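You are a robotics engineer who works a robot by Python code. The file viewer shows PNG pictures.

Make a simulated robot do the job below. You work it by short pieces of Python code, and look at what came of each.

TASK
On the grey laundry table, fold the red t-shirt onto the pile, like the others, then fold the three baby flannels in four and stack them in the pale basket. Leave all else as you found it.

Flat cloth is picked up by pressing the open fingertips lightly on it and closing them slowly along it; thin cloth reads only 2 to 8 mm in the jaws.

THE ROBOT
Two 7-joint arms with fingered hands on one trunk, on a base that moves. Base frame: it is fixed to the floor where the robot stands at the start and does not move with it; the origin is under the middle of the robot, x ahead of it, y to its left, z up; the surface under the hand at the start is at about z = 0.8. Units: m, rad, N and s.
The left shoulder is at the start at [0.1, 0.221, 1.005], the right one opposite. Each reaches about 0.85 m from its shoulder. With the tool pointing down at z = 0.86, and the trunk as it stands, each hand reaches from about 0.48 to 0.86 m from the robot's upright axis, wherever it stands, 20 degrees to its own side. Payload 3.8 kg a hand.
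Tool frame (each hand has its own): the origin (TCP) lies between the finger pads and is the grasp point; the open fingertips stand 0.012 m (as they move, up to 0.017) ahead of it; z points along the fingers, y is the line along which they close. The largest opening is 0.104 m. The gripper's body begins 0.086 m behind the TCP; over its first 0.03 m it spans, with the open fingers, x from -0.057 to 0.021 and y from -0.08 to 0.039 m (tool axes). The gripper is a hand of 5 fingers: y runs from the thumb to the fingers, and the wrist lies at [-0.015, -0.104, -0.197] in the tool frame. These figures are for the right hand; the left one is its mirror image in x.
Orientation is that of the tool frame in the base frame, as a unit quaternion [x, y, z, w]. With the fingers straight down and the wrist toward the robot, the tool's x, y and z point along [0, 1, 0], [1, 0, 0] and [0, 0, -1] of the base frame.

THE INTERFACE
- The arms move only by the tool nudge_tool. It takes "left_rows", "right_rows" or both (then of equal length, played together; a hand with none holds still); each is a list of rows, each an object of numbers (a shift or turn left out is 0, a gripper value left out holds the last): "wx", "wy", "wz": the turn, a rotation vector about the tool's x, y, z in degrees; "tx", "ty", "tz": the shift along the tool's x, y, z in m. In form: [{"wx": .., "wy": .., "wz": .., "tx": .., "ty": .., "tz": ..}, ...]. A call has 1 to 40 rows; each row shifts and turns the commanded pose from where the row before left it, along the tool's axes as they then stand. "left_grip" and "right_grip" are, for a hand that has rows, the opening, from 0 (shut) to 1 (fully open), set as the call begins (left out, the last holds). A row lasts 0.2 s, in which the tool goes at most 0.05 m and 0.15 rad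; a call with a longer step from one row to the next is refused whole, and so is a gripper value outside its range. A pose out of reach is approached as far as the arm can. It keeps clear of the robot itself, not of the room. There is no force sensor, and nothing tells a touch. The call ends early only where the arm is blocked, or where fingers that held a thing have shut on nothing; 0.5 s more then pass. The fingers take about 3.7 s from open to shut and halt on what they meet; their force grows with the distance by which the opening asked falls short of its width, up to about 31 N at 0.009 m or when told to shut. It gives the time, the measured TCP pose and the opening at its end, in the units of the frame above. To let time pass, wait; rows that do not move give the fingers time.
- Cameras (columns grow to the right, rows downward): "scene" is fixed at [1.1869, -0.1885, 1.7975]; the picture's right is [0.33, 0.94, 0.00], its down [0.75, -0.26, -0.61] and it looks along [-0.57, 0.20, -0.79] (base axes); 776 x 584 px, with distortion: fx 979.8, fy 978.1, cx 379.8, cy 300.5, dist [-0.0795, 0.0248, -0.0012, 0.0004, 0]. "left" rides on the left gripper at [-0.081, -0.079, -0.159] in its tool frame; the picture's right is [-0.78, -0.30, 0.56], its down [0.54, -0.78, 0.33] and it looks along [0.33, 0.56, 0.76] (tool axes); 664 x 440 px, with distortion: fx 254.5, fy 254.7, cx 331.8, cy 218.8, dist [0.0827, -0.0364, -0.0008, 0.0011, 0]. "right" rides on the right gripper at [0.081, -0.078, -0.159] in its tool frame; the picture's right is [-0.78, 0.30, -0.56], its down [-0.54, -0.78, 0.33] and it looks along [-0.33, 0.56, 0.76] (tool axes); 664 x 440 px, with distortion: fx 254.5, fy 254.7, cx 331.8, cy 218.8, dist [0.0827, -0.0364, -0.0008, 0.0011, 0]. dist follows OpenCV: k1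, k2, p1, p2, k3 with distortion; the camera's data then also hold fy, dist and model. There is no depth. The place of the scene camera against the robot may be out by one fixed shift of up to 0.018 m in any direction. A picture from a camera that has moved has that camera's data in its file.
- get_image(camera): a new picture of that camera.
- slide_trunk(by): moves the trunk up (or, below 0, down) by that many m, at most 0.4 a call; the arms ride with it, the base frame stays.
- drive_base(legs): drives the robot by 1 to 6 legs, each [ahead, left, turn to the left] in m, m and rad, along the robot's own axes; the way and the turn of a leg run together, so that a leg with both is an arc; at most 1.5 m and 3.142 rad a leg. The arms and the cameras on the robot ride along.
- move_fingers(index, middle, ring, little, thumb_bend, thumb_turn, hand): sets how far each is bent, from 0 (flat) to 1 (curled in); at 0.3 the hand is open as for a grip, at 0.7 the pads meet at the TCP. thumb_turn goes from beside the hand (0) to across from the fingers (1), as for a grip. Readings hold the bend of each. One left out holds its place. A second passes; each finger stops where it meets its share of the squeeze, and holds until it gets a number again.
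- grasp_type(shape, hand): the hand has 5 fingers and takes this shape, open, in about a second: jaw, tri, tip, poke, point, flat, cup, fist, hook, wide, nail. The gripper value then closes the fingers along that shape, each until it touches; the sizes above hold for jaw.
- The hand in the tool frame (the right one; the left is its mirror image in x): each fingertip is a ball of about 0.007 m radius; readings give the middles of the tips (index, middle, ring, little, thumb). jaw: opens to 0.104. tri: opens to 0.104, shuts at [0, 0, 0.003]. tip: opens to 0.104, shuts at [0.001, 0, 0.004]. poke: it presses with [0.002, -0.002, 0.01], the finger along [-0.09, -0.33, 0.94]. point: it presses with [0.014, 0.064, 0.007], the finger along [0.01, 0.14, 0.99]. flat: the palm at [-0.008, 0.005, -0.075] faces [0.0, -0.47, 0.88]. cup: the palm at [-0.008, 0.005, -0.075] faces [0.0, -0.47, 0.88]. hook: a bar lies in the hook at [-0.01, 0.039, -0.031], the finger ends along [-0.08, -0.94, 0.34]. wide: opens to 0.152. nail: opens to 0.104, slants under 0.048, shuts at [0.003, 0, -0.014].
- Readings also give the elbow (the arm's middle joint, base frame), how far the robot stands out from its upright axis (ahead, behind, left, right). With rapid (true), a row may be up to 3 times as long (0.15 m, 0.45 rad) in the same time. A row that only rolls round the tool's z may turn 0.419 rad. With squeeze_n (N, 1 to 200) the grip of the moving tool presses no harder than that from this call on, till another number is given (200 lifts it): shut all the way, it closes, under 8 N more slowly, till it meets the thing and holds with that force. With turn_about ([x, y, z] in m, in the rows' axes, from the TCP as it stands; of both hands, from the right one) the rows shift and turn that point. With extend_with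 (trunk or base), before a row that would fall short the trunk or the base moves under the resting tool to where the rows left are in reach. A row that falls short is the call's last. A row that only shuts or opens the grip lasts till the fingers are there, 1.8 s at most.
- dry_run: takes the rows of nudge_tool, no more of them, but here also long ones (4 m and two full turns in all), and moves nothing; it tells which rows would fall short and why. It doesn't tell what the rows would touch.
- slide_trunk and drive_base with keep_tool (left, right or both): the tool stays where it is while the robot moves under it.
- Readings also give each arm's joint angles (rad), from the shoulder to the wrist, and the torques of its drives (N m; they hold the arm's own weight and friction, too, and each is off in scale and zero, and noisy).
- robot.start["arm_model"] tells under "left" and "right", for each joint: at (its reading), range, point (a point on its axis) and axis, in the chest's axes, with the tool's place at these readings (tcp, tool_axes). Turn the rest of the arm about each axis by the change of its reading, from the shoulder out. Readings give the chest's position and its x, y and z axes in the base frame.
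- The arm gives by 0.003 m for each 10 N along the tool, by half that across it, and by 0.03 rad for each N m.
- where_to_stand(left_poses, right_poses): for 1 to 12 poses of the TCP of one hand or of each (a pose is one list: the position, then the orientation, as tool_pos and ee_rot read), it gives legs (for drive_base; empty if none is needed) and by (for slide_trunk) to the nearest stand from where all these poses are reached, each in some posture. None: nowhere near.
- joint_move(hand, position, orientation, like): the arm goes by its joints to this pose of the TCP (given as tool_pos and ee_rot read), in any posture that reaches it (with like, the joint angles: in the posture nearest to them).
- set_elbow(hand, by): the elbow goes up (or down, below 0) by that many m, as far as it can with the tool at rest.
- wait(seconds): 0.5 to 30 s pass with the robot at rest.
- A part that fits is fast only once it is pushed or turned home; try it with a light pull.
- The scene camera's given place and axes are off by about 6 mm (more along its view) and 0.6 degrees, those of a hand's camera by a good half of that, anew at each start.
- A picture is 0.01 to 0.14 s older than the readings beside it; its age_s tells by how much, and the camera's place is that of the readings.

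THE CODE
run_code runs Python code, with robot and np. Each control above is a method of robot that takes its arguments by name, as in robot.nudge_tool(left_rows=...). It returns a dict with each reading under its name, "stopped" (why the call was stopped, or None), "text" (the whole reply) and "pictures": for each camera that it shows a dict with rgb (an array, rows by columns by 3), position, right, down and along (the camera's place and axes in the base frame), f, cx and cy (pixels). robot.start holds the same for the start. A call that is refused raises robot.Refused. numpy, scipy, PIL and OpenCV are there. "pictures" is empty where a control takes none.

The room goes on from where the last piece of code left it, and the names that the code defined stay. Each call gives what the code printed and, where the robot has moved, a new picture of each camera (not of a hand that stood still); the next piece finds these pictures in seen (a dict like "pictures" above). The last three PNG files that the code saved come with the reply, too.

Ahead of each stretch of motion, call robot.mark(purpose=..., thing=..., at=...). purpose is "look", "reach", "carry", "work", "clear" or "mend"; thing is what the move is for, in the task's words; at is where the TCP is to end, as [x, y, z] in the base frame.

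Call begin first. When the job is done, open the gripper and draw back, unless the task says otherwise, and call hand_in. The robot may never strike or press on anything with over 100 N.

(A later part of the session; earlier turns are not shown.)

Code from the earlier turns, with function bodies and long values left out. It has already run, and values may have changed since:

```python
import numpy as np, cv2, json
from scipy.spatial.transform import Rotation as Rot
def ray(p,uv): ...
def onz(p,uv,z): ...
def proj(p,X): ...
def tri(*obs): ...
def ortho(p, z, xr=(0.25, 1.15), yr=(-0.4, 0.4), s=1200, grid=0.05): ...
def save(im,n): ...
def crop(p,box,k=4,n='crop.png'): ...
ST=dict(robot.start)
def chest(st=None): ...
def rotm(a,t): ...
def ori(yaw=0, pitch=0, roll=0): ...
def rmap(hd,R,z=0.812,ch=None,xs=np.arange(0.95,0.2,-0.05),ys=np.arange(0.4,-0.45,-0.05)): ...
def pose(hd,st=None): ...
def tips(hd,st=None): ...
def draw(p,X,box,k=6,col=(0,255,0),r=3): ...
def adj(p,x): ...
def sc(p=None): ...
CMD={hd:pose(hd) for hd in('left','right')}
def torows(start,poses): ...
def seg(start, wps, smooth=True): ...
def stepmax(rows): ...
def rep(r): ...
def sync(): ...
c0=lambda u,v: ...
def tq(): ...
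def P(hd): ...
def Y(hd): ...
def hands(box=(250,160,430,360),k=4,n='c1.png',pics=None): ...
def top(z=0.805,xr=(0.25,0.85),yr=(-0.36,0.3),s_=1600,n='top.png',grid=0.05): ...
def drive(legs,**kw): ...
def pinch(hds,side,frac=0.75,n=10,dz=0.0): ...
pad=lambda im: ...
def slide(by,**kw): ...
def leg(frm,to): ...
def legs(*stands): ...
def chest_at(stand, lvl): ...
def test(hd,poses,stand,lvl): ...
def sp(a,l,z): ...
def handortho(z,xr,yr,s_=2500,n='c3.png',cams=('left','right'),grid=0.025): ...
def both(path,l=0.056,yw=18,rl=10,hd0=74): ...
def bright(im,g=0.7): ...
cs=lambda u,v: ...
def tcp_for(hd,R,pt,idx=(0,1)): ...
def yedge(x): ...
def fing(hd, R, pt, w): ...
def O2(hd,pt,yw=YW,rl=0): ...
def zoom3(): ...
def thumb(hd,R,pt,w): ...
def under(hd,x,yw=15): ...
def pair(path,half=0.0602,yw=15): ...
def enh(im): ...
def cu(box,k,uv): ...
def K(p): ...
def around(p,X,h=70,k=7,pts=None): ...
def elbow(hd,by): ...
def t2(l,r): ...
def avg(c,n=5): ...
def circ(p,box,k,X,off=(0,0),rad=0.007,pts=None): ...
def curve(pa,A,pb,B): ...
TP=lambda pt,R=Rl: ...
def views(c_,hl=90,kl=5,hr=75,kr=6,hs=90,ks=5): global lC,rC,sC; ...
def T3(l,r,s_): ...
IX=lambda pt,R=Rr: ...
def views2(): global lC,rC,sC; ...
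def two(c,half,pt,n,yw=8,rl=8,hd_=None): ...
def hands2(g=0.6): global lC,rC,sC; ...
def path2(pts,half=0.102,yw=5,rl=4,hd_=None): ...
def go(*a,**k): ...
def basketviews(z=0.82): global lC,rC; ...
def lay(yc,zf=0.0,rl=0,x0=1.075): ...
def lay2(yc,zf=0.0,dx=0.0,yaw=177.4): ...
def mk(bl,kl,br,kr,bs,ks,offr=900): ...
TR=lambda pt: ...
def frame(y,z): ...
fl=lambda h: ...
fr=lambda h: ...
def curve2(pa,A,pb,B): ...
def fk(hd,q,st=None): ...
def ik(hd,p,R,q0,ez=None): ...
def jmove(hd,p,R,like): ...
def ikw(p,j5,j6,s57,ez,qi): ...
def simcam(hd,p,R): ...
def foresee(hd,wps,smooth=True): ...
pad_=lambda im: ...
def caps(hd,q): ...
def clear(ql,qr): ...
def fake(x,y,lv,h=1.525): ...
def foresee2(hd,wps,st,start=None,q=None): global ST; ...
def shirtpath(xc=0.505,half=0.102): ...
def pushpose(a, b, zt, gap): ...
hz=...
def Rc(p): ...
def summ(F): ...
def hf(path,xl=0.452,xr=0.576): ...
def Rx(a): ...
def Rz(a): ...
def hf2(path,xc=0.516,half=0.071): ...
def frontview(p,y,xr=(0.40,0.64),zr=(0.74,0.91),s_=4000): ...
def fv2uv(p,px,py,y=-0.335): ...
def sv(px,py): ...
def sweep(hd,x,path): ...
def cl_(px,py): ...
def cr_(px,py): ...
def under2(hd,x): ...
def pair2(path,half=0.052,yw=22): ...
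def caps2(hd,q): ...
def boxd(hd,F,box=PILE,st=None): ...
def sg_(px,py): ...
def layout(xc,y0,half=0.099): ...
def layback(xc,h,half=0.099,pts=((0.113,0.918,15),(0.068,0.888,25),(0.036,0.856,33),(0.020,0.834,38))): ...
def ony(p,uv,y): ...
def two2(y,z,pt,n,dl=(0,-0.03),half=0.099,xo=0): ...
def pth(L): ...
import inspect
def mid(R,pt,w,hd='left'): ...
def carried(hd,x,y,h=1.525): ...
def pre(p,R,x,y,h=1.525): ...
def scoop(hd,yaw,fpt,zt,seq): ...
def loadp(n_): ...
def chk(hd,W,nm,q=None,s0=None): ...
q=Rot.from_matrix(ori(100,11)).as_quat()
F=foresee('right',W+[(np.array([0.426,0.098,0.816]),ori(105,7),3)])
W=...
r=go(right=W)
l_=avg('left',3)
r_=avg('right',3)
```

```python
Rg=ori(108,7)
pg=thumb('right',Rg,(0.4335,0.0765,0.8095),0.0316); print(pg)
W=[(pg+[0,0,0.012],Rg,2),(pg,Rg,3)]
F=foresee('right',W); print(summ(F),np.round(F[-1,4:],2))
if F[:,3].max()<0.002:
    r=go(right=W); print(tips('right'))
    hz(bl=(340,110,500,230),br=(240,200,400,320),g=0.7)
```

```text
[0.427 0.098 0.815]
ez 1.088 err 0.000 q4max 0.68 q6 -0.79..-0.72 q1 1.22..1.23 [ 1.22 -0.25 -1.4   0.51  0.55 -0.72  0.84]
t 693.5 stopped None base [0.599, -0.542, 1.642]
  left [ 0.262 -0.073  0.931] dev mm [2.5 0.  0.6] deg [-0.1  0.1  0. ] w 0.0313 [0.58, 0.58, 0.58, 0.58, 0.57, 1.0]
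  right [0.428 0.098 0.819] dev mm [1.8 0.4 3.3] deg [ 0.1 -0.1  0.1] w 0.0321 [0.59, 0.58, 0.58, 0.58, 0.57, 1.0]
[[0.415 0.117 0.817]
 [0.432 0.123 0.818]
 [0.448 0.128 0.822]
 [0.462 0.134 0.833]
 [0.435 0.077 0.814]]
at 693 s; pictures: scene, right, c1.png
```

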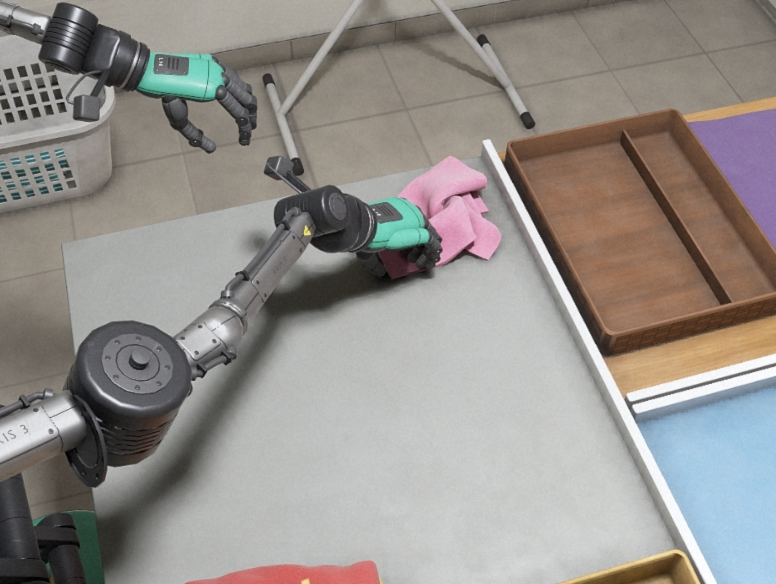

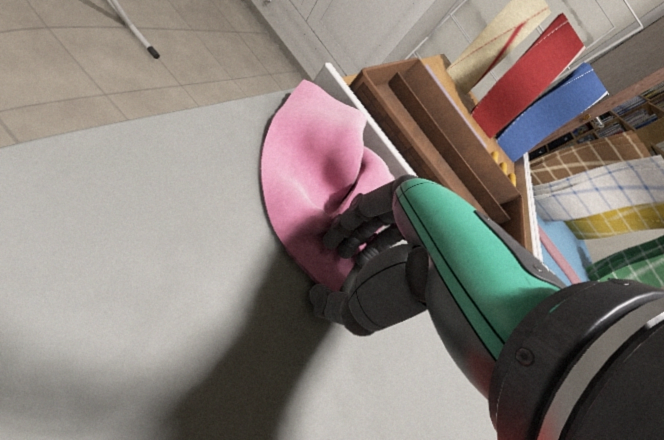

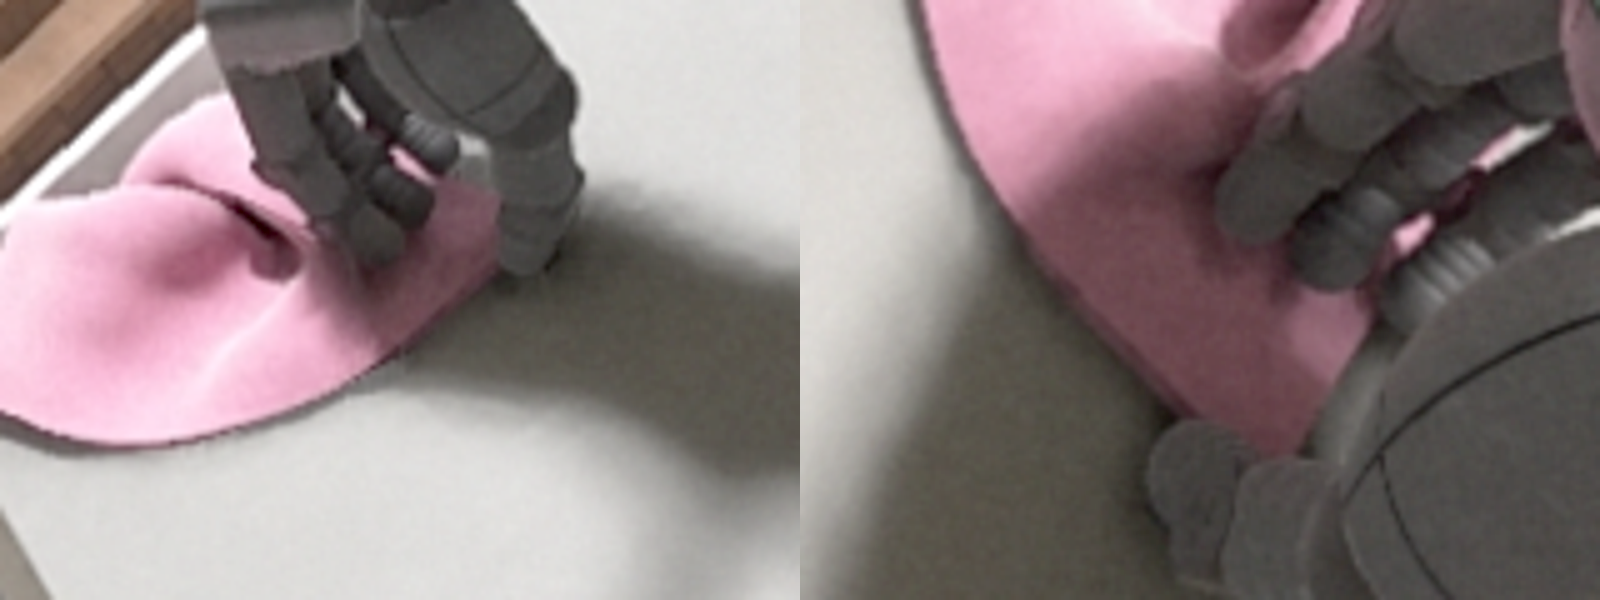

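```python
p0,R_=CMD['right']; yh=R_[:,1]*[1,1,0]
W=[(p0+0.002*yh+[0,0,-0.0003],ori(108,7.3),1),(p0+0.008*yh+[0,0,-0.0008],ori(108,10.5),4),(p0+0.008*yh+[0,0,-0.0008],ori(108,10.5),4)]
F=foresee('right',W); print(summ(F),np.round(F[-1,4:],2))
r=go(right=W,rg=0,smooth=False); print(tips('right'))
hz(bl=(340,110,500,230),br=(240,200,400,320),g=0.7)
```

```text
ez 1.089 err 0.000 q4max 0.48 q6 -0.69..-0.65 q1 1.23..1.24 [ 1.23 -0.26 -1.5   0.48  0.55 -0.65  0.94]
t 695.4 stopped None base [0.5989, -0.5419, 1.642]
  left [ 0.261 -0.072  0.931] dev mm [2.1 0.3 0.5] deg [-0.1  0.1  0. ] w 0.0313 [0.58, 0.58, 0.58, 0.58, 0.57, 1.0]
  right [0.425 0.106 0.819] dev mm [0.5 0.7 4.4] deg [0.2 0.4 0.3] w 0.0 [0.7, 0.71, 0.72, 0.72, 0.7, 1.0]
[[0.418 0.107 0.816]
 [0.437 0.111 0.815]
 [0.451 0.115 0.818]
 [0.467 0.118 0.83 ]
 [0.427 0.098 0.813]]
at 695 s; pictures: scene, right, c1.png
```

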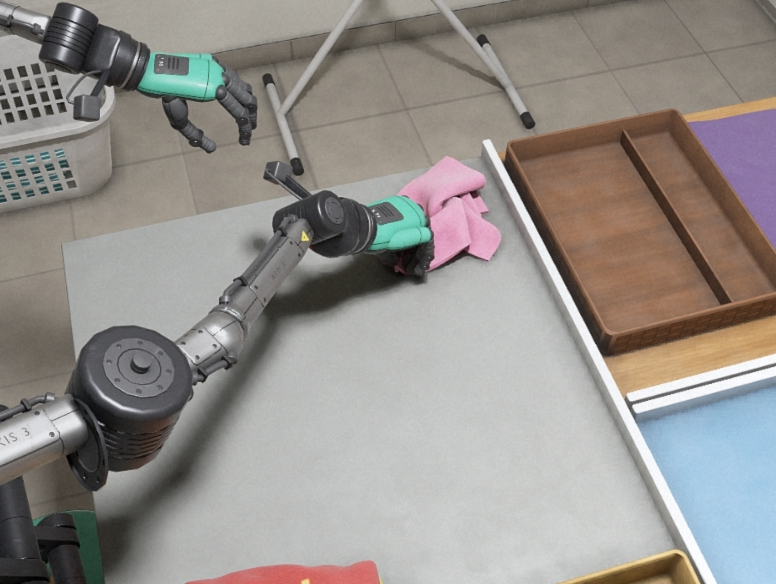

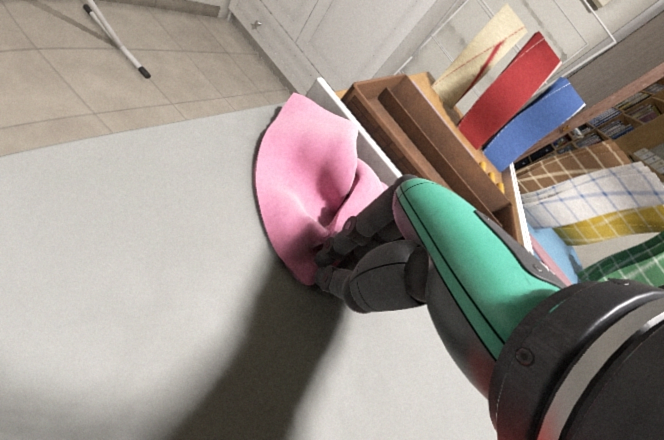

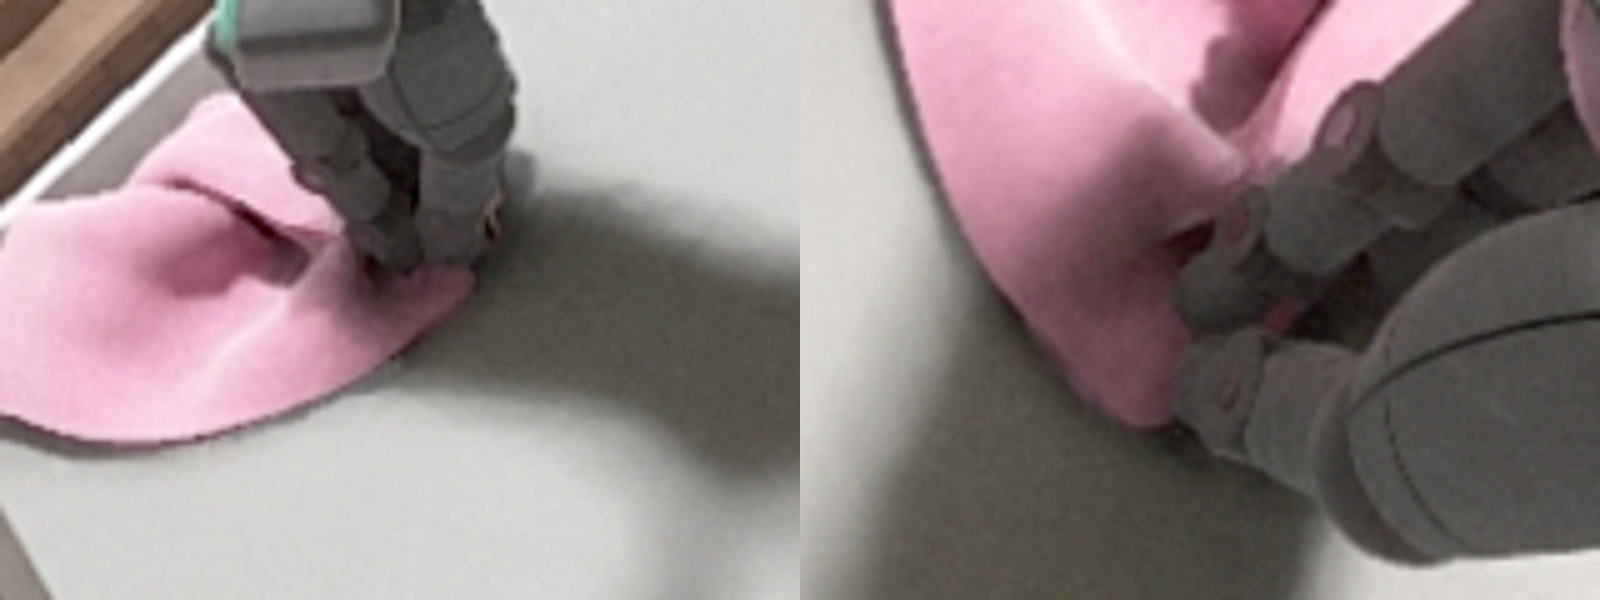

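```python
robot.mark(purpose='carry',thing='pink flannel',at=[0.67,-0.03,0.83])
p0,R_=CMD['right']
r=go(right=[(p0+[0.003,-0.004,0.012],ori(108,12),2),(np.array([0.452,0.075,0.838]),ori(110,16),4)])
print(tips('right'))
hz(bl=(340,100,520,240),br=(220,180,400,320),g=0.7)
```

```text
t 697.8 stopped None base [0.5989, -0.5419, 1.642]
  left [ 0.261 -0.072  0.93 ] dev mm [2.  0.8 0.2] deg [-0.1  0.1  0. ] w 0.0313 [0.58, 0.58, 0.58, 0.58, 0.57, 1.0]
  right [0.453 0.075 0.839] dev mm [0.9 0.5 0.8] deg [0.2 0.1 0. ] w 0.0 [0.69, 0.71, 0.72, 0.72, 0.7, 1.0]
[[0.445 0.078 0.835]
 [0.463 0.082 0.834]
 [0.479 0.086 0.838]
 [0.494 0.088 0.852]
 [0.455 0.068 0.833]]
at 698 s; pictures: scene, right, c1.png
```

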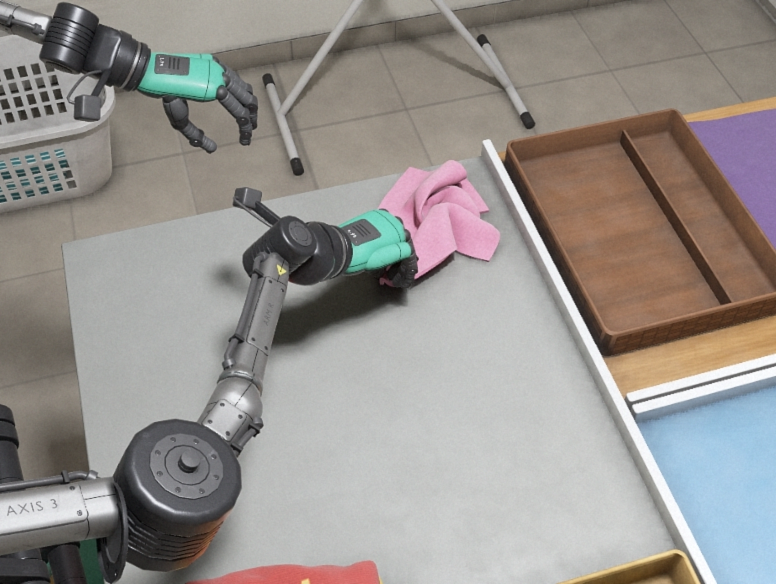

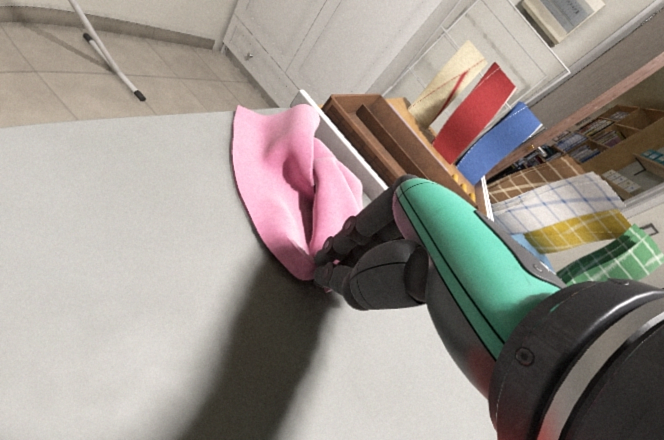

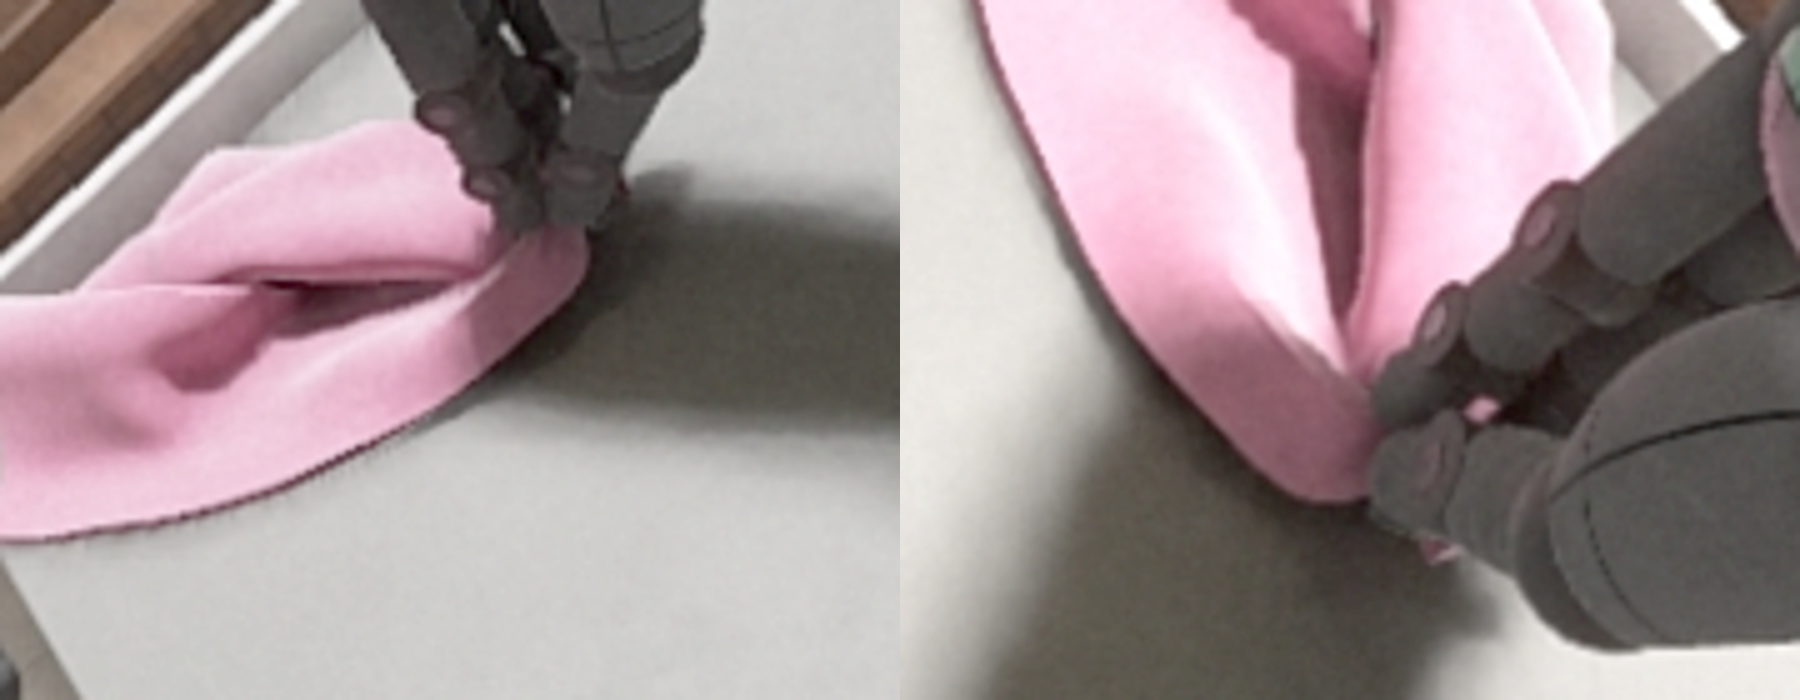

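```python
W=[(np.array([0.515,0.02,0.835]),ori(112,17),5),(np.array([0.59,-0.022,0.832]),ori(113,17),5),(np.array([0.665,-0.04,0.83]),ori(113,17),6)]
F=foresee('right',W); print(summ(F),boxd('right',F),np.round(F[-1,4:],2))
r=go(right=W)
s=avg('scene',4); l_=avg('left',3); r_=avg('right',3)
save(np.hstack([ortho(p,0.808,(0.3,0.74),(-0.12,0.26),1700,0.05) for p in (s,l_,r_)]),'c3.png')
```

```text
ez 1.063 err 0.000 q4max 2.00 q6 -0.93..-0.80 q1 1.07..1.19 0.058 [ 1.07  0.93 -1.57  2.    0.09 -0.8   1.33]
t 701.5 stopped None base [0.5989, -0.5419, 1.642]
  left [ 0.261 -0.072  0.93 ] dev mm [2.1 0.8 0.2] deg [-0.1  0.1  0. ] w 0.0313 [0.58, 0.58, 0.58, 0.58, 0.57, 1.0]
  right [ 0.667 -0.039  0.831] dev mm [2.  0.8 0.9] deg [ 0.1  0.1 -0.2] w 0.0 [0.69, 0.71, 0.72, 0.72, 0.7, 1.0]
at 701 s; pictures: scene, right, c3.png
```

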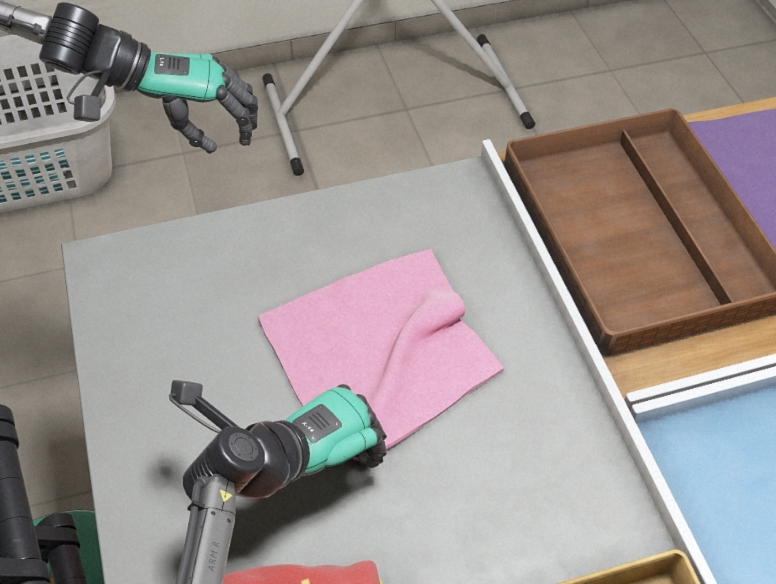

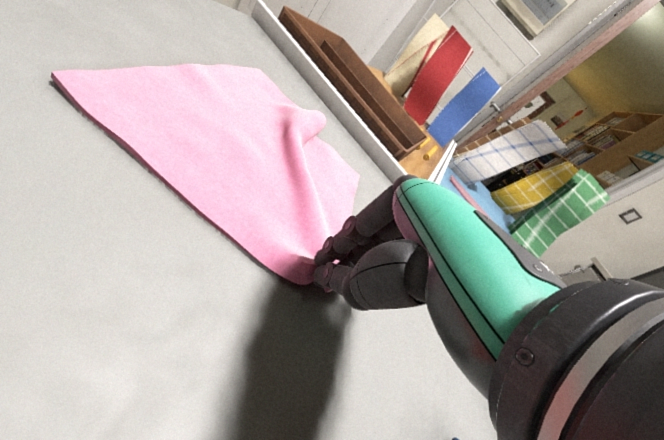

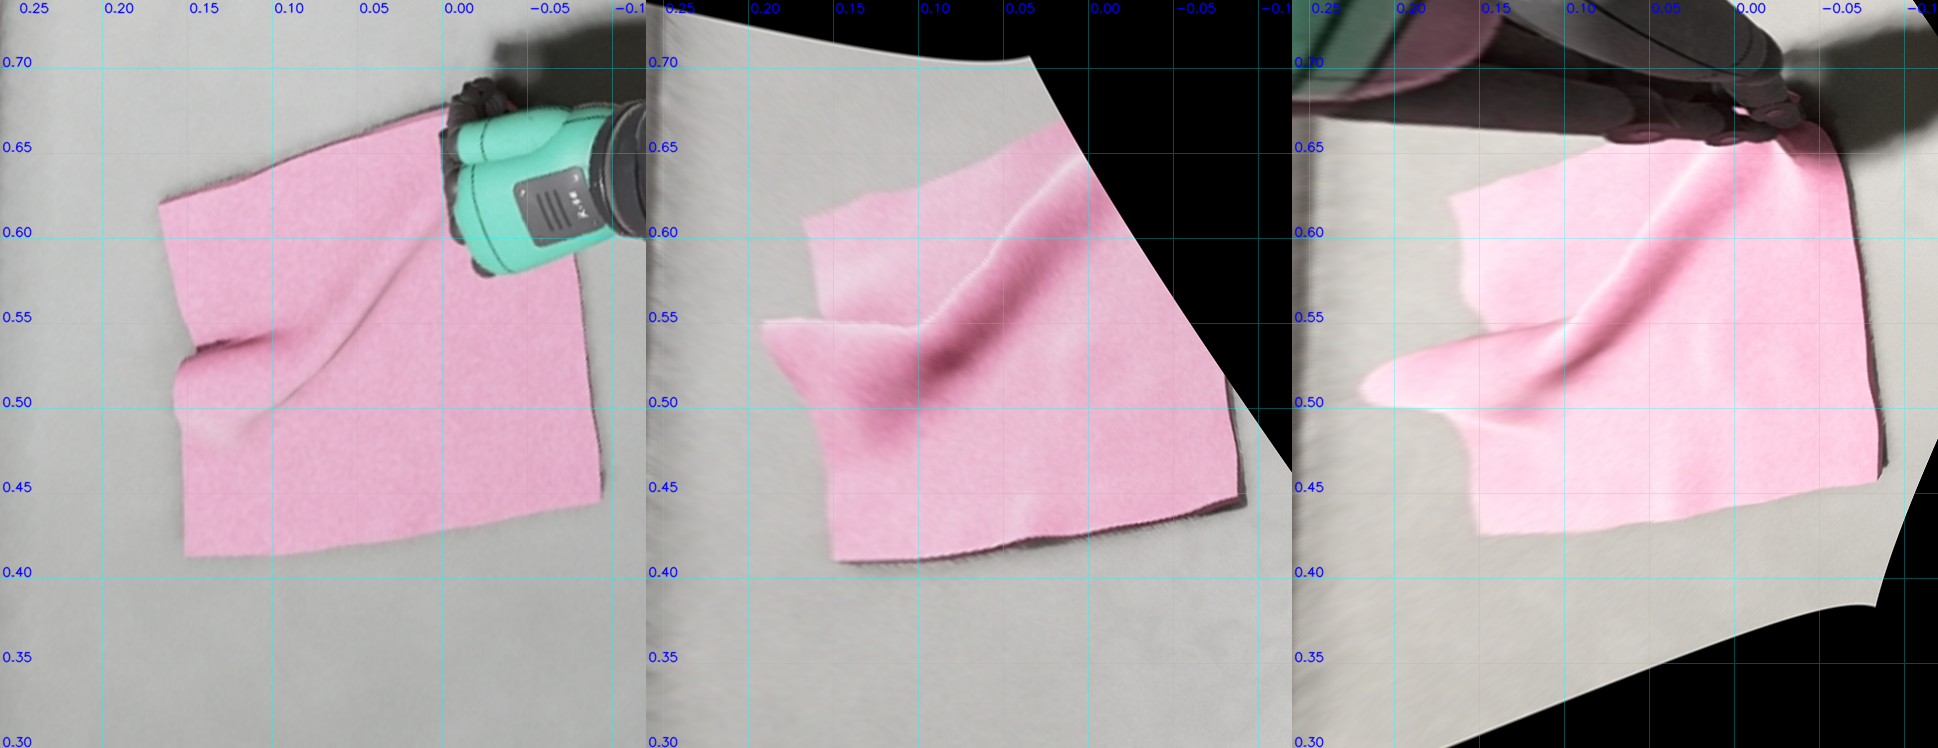

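```python
Rg=ori(93,7)
pg=thumb('left',Rg,(0.464,-0.0995,0.8075),0.0313); print(pg)
W=[(np.array([0.40,-0.08,0.885]),ori(88,11),5),(pg+[0,0,0.03],Rg,4)]
F=foresee('left',W+[(pg,Rg,3)]); print(summ(F),np.round(F[-1,4:],2),min(clear(f[4:],np.array(ST['right_joint angles'])) for f in F))
robot.mark(purpose='reach',thing='pink flannel (left near corner)',at=list(map(float,pg)))
r=go(left=W)
handortho(0.807,(0.40,0.56),(-0.14,0.0),4000,'c3.png',cams=('left','right','scene'))
```

```text
[ 0.463 -0.077  0.813]
ez 0.999 err 0.000 q4max 2.22 q6 -1.31..-0.55 q1 0.52..0.61 [ 0.58  0.71 -1.02  2.    0.11 -1.24  1.11] 0.042269689678377374
t 703.8 stopped None base [0.5989, -0.5419, 1.642]
  left [ 0.465 -0.077  0.843] dev mm [ 1.9  0.1 -0. ] deg [-0.   0.2  0.1] w 0.0313 [0.58, 0.58, 0.58, 0.58, 0.57, 1.0]
  right [ 0.666 -0.039  0.831] dev mm [1.5 0.7 0.8] deg [ 0.1  0.1 -0.2] w 0.0 [0.69, 0.71, 0.72, 0.72, 0.7, 1.0]
at 704 s; pictures: scene, left, c3.png
```

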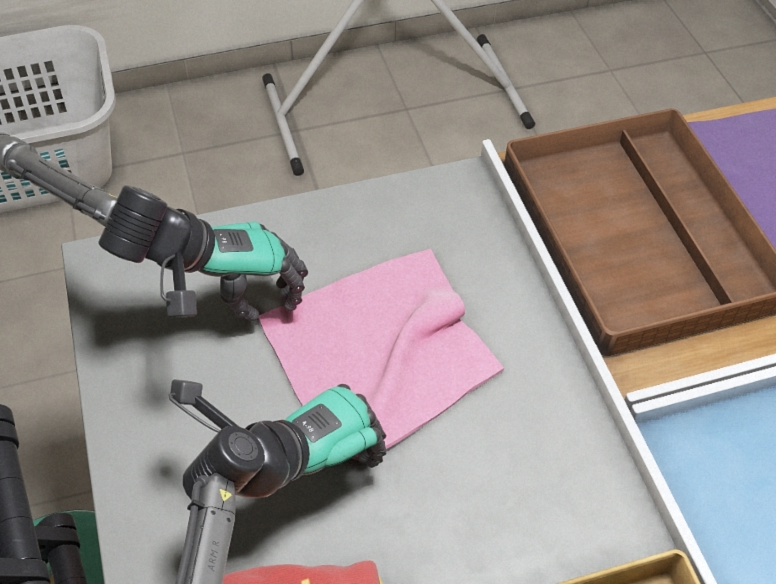

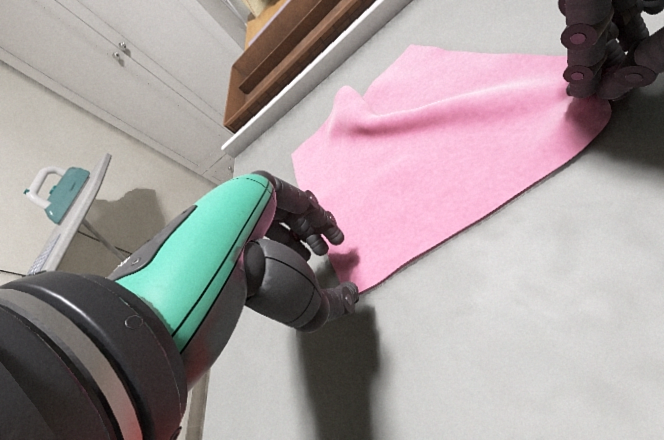

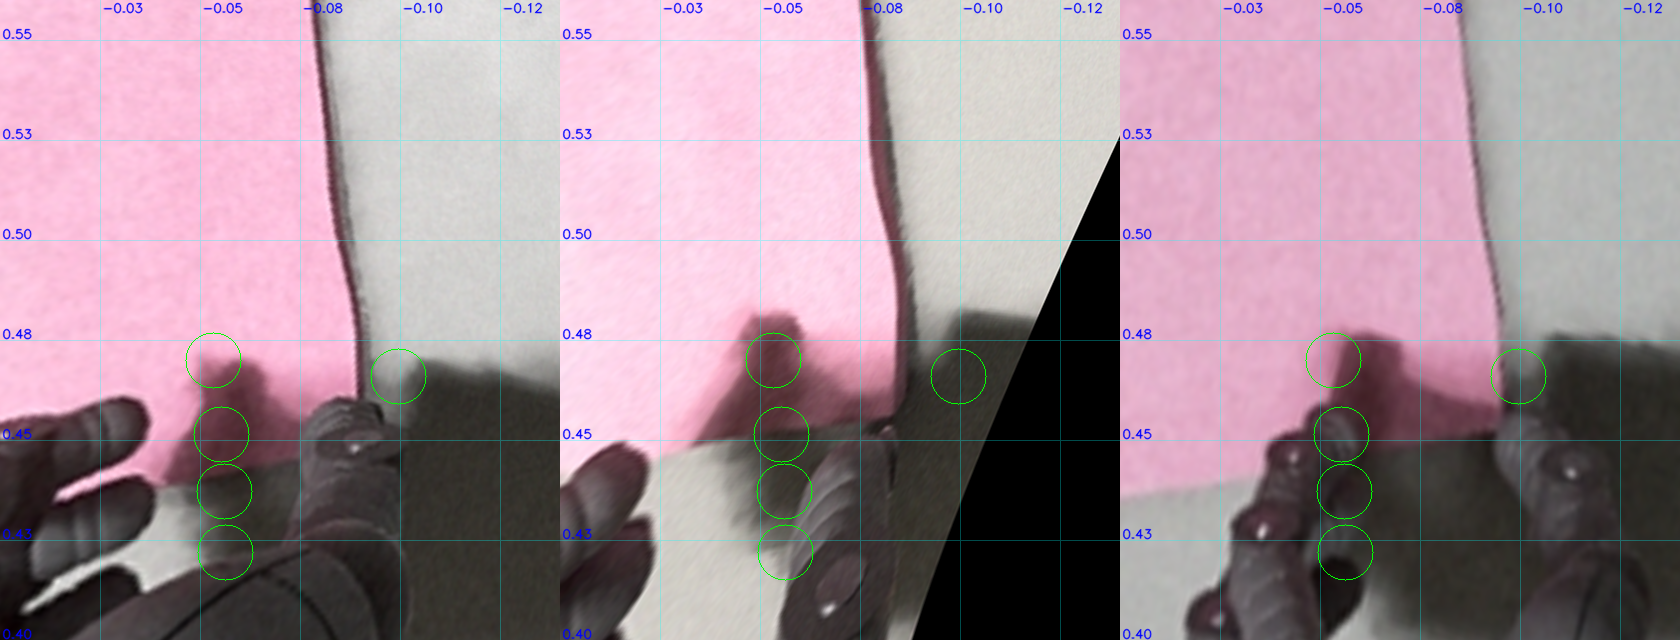

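```python
pg=thumb('left',Rg,(0.4645,-0.100,0.807),0.0313)
r=go(left=[(pg+[0,0,0.01],Rg,2),(pg,Rg,3)]); print(tips('left'))
p0,R_=CMD['left']; yh=R_[:,1]*[1,1,0]
W=[(p0+0.002*yh+[0,0,-0.0003],ori(93,7.3),1),(p0+0.008*yh+[0,0,-0.0008],ori(93,10.5),4),(p0+0.008*yh+[0,0,-0.0008],ori(93,10.5),4)]
r=go(left=W,lg=0,smooth=False); print(tips('left'))
hz(bl=(270,200,430,330),br=(0,20,160,150),g=0.7)
```

```text
t 705.3 stopped None base [0.5989, -0.542, 1.642]
  left [ 0.466 -0.077  0.816] dev mm [2.5 0.4 3.6] deg [-0.   0.1 -0.1] w 0.0298 [0.58, 0.58, 0.58, 0.58, 0.58, 1.0]
  right [ 0.667 -0.04   0.831] dev mm [ 1.8 -0.1  1. ] deg [ 0.2  0.1 -0.2] w 0.0 [0.69, 0.71, 0.72, 0.72, 0.7, 1.0]
[[ 0.471 -0.054  0.814]
 [ 0.453 -0.055  0.815]
 [ 0.438 -0.056  0.819]
 [ 0.423 -0.056  0.831]
 [ 0.466 -0.099  0.81 ]]
t 707.3 stopped None base [0.5989, -0.5419, 1.642]
  left [ 0.466 -0.07   0.817] dev mm [3.5 0.5 4.8] deg [ 0.1 -0.2  0.1] w 0.0 [0.69, 0.71, 0.72, 0.72, 0.7, 1.0]
  right [ 0.667 -0.04   0.831] dev mm [ 1.9 -0.3  1.2] deg [ 0.1  0.1 -0.2] w 0.0 [0.69, 0.71, 0.72, 0.72, 0.7, 1.0]
[[ 0.473 -0.065  0.813]
 [ 0.454 -0.069  0.813]
 [ 0.44  -0.072  0.815]
 [ 0.424 -0.072  0.829]
 [ 0.467 -0.079  0.811]]
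at 707 s; pictures: scene, left, c1.png
```

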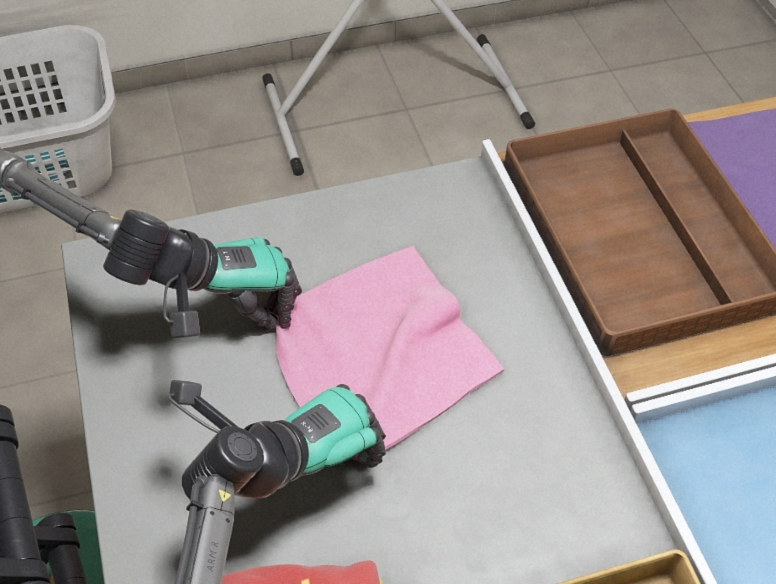

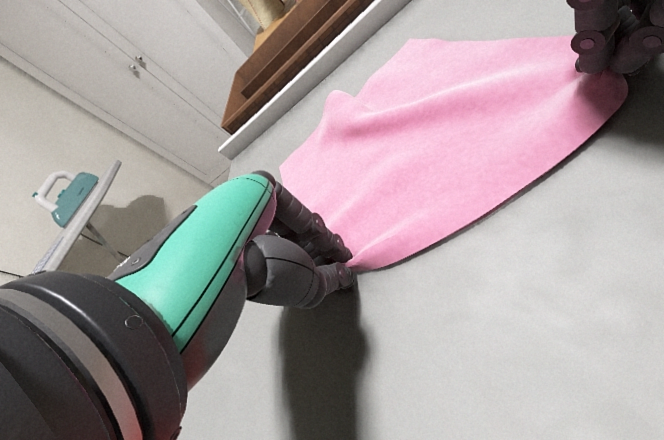

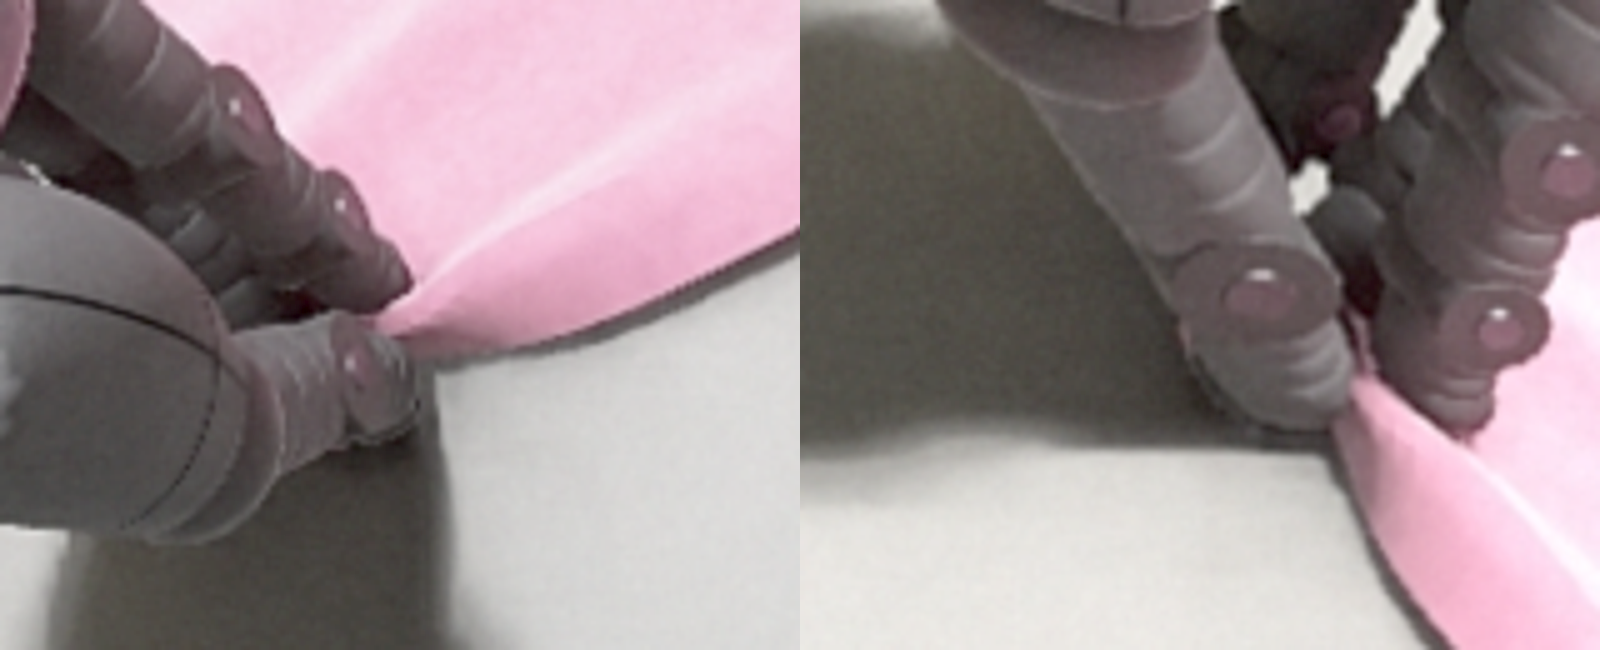

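```python
xc,y0=0.558,-0.06
pl,Rl=CMD['left']; pr,Rr=CMD['right']
L=[((pl+[0,0.001,0.015],ori(92,11),2),(pr+[-0.001,0,0.006],ori(111,16),2)),
   ((np.array([0.461,-0.05,0.90]),ori(88,12,-2),4),(np.array([0.662,-0.033,0.90]),ori(103,15,2),4)),
   two2(y0+0.012,1.0,14,4,(0,0),0.101),two2(y0,1.07,14,5,(0,0),0.101)]
a=pth(L)
FL=foresee('left',a['left']); FR=foresee('right',a['right'])
print(summ(FL),summ(FR),boxd('right',FR),min(clear(x[4:],y[4:]) for x,y in zip(FL,FR)))
go(**a,dry=True);
```

```text
ez 0.995 err 0.000 q4max 2.23 q6 -1.45..-1.20 q1 0.55..0.95 ez 1.092 err 0.000 q4max 2.30 q6 -1.54..-0.82 q1 1.08..1.45 0.061 0.032372030799670284
{'left_rows': array([0.027, 0.029]), 'right_rows': array([0.028, 0.045])}
every row is in reach
left fingertips at the last pose, as now bent (base frame): [[0.466, -0.051, 1.066], [0.449, -0.05, 1.066], [0.433, -0.052, 1.067], [0.416, -0.049, 1.079], [0.459, -0.064, 1.063]]
right fingertips at the last pose, as now bent (base frame): [[0.654, -0.06, 1.066], [0.673, -0.062, 1.064], [0.689, -0.062, 1.067], [0.704, -0.064, 1.079], [0.66, -0.071, 1.064]]
at 707 s; pictures: scene
```

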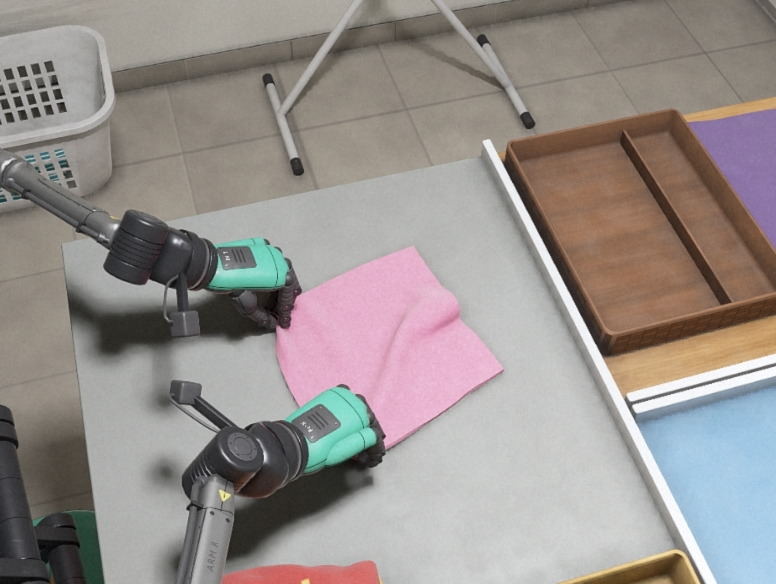

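```python
robot.mark(purpose='work',thing='pink flannel (first fold)',at=[0.558,-0.06,1.07])
r=go(**a)
print(ST['left_elbow'],ST['right_elbow'],ST['left_joint angles'],ST['right_joint angles'])
l_=avg('left',3); r_=avg('right',3); s=avg('scene',3)
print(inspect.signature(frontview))
save(np.hstack([bright(l_['rgb'],0.8),bright(r_['rgb'],0.8)]),'c1.png')
save(np.hstack([frontview(p,-0.06,(0.38,0.74),(0.78,1.1),1600) for p in (l_,r_,s)]),'c3.png')
```

```text
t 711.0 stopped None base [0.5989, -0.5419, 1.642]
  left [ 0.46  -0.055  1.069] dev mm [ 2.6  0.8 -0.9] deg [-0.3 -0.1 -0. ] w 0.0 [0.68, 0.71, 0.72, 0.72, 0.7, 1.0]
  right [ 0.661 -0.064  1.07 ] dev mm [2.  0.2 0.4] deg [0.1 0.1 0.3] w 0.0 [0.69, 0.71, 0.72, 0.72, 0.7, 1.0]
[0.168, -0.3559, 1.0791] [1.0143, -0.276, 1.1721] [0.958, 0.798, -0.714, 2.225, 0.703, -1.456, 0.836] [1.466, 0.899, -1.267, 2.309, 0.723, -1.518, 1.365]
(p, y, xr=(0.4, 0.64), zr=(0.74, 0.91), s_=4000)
at 713 s; pictures: scene, right, left, c1.png, c3.png
```

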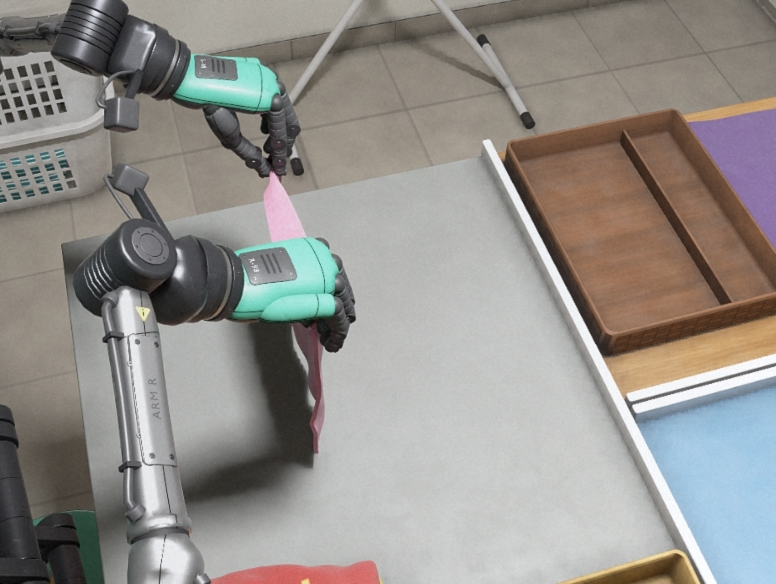

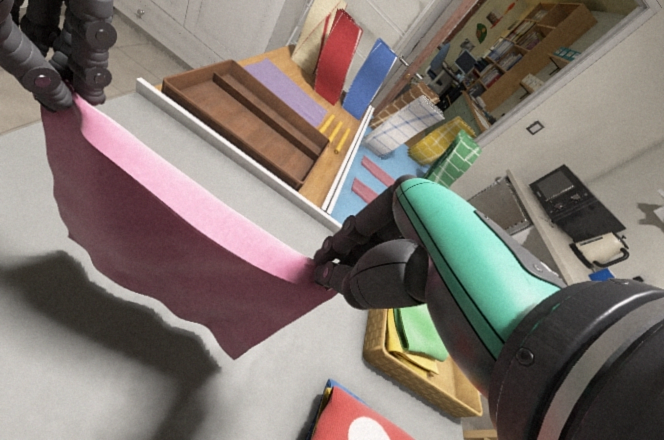

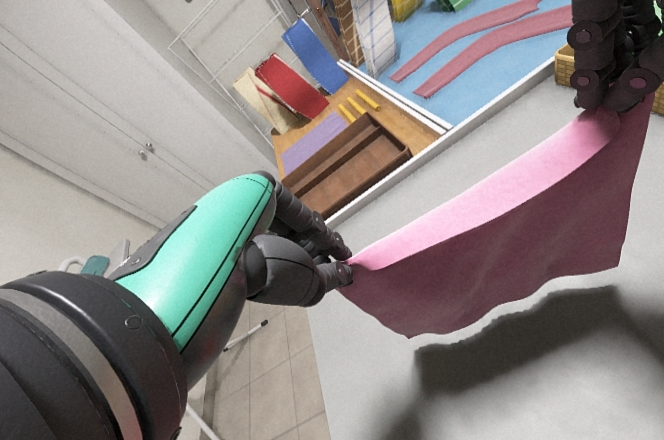

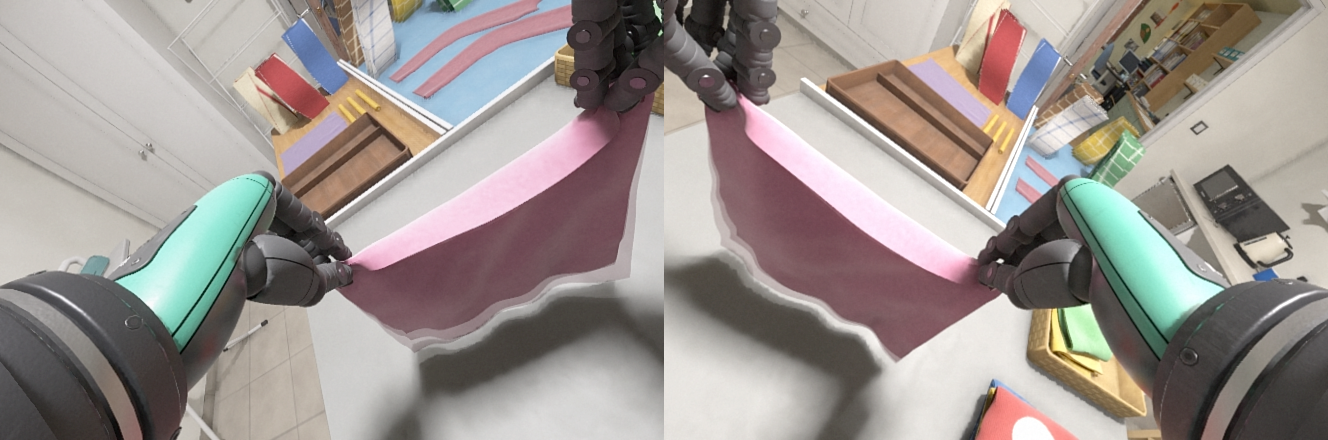

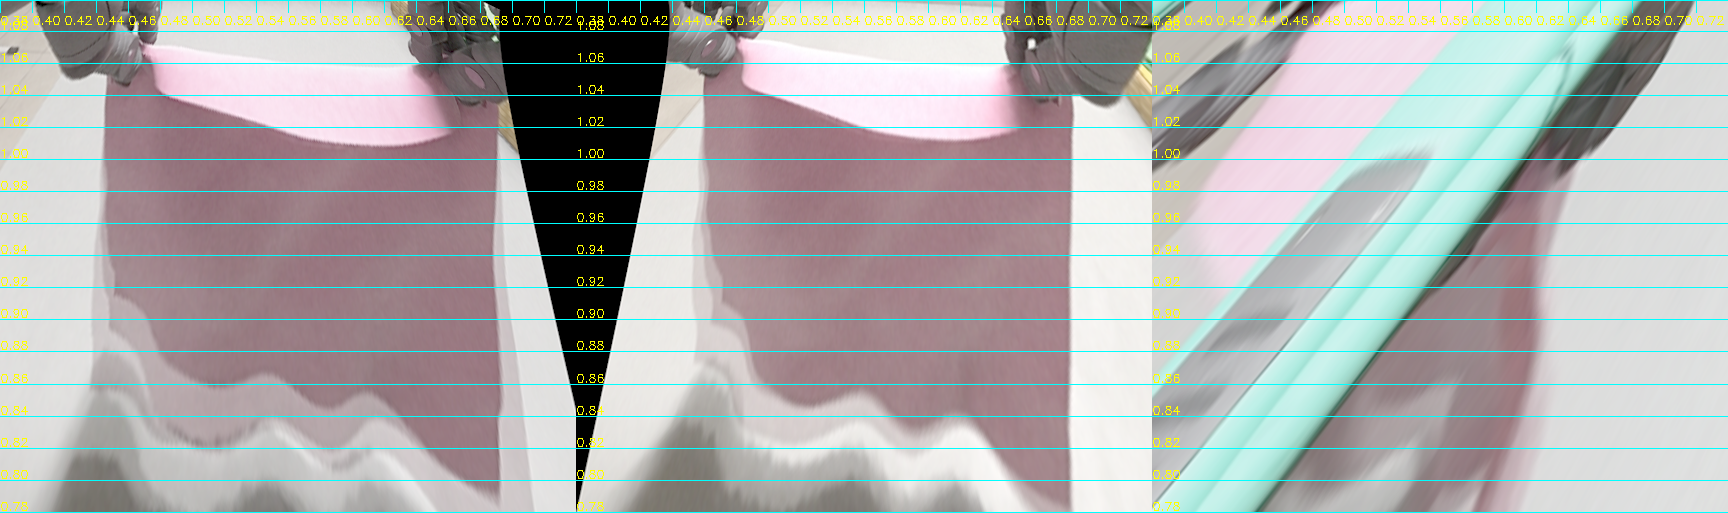

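```python
robot.wait(seconds=2.0)
l_=robot.get_image(camera='left')['pictures']['left']; r_=robot.get_image(camera='right')['pictures']['right']
save(np.hstack([bright(crop(l_,(320,60,664,380),3,None),0.8),bright(crop(r_,(0,60,344,380),3,None),0.8)]),'c1.png')
```

```text
at 717 s; pictures: scene
```

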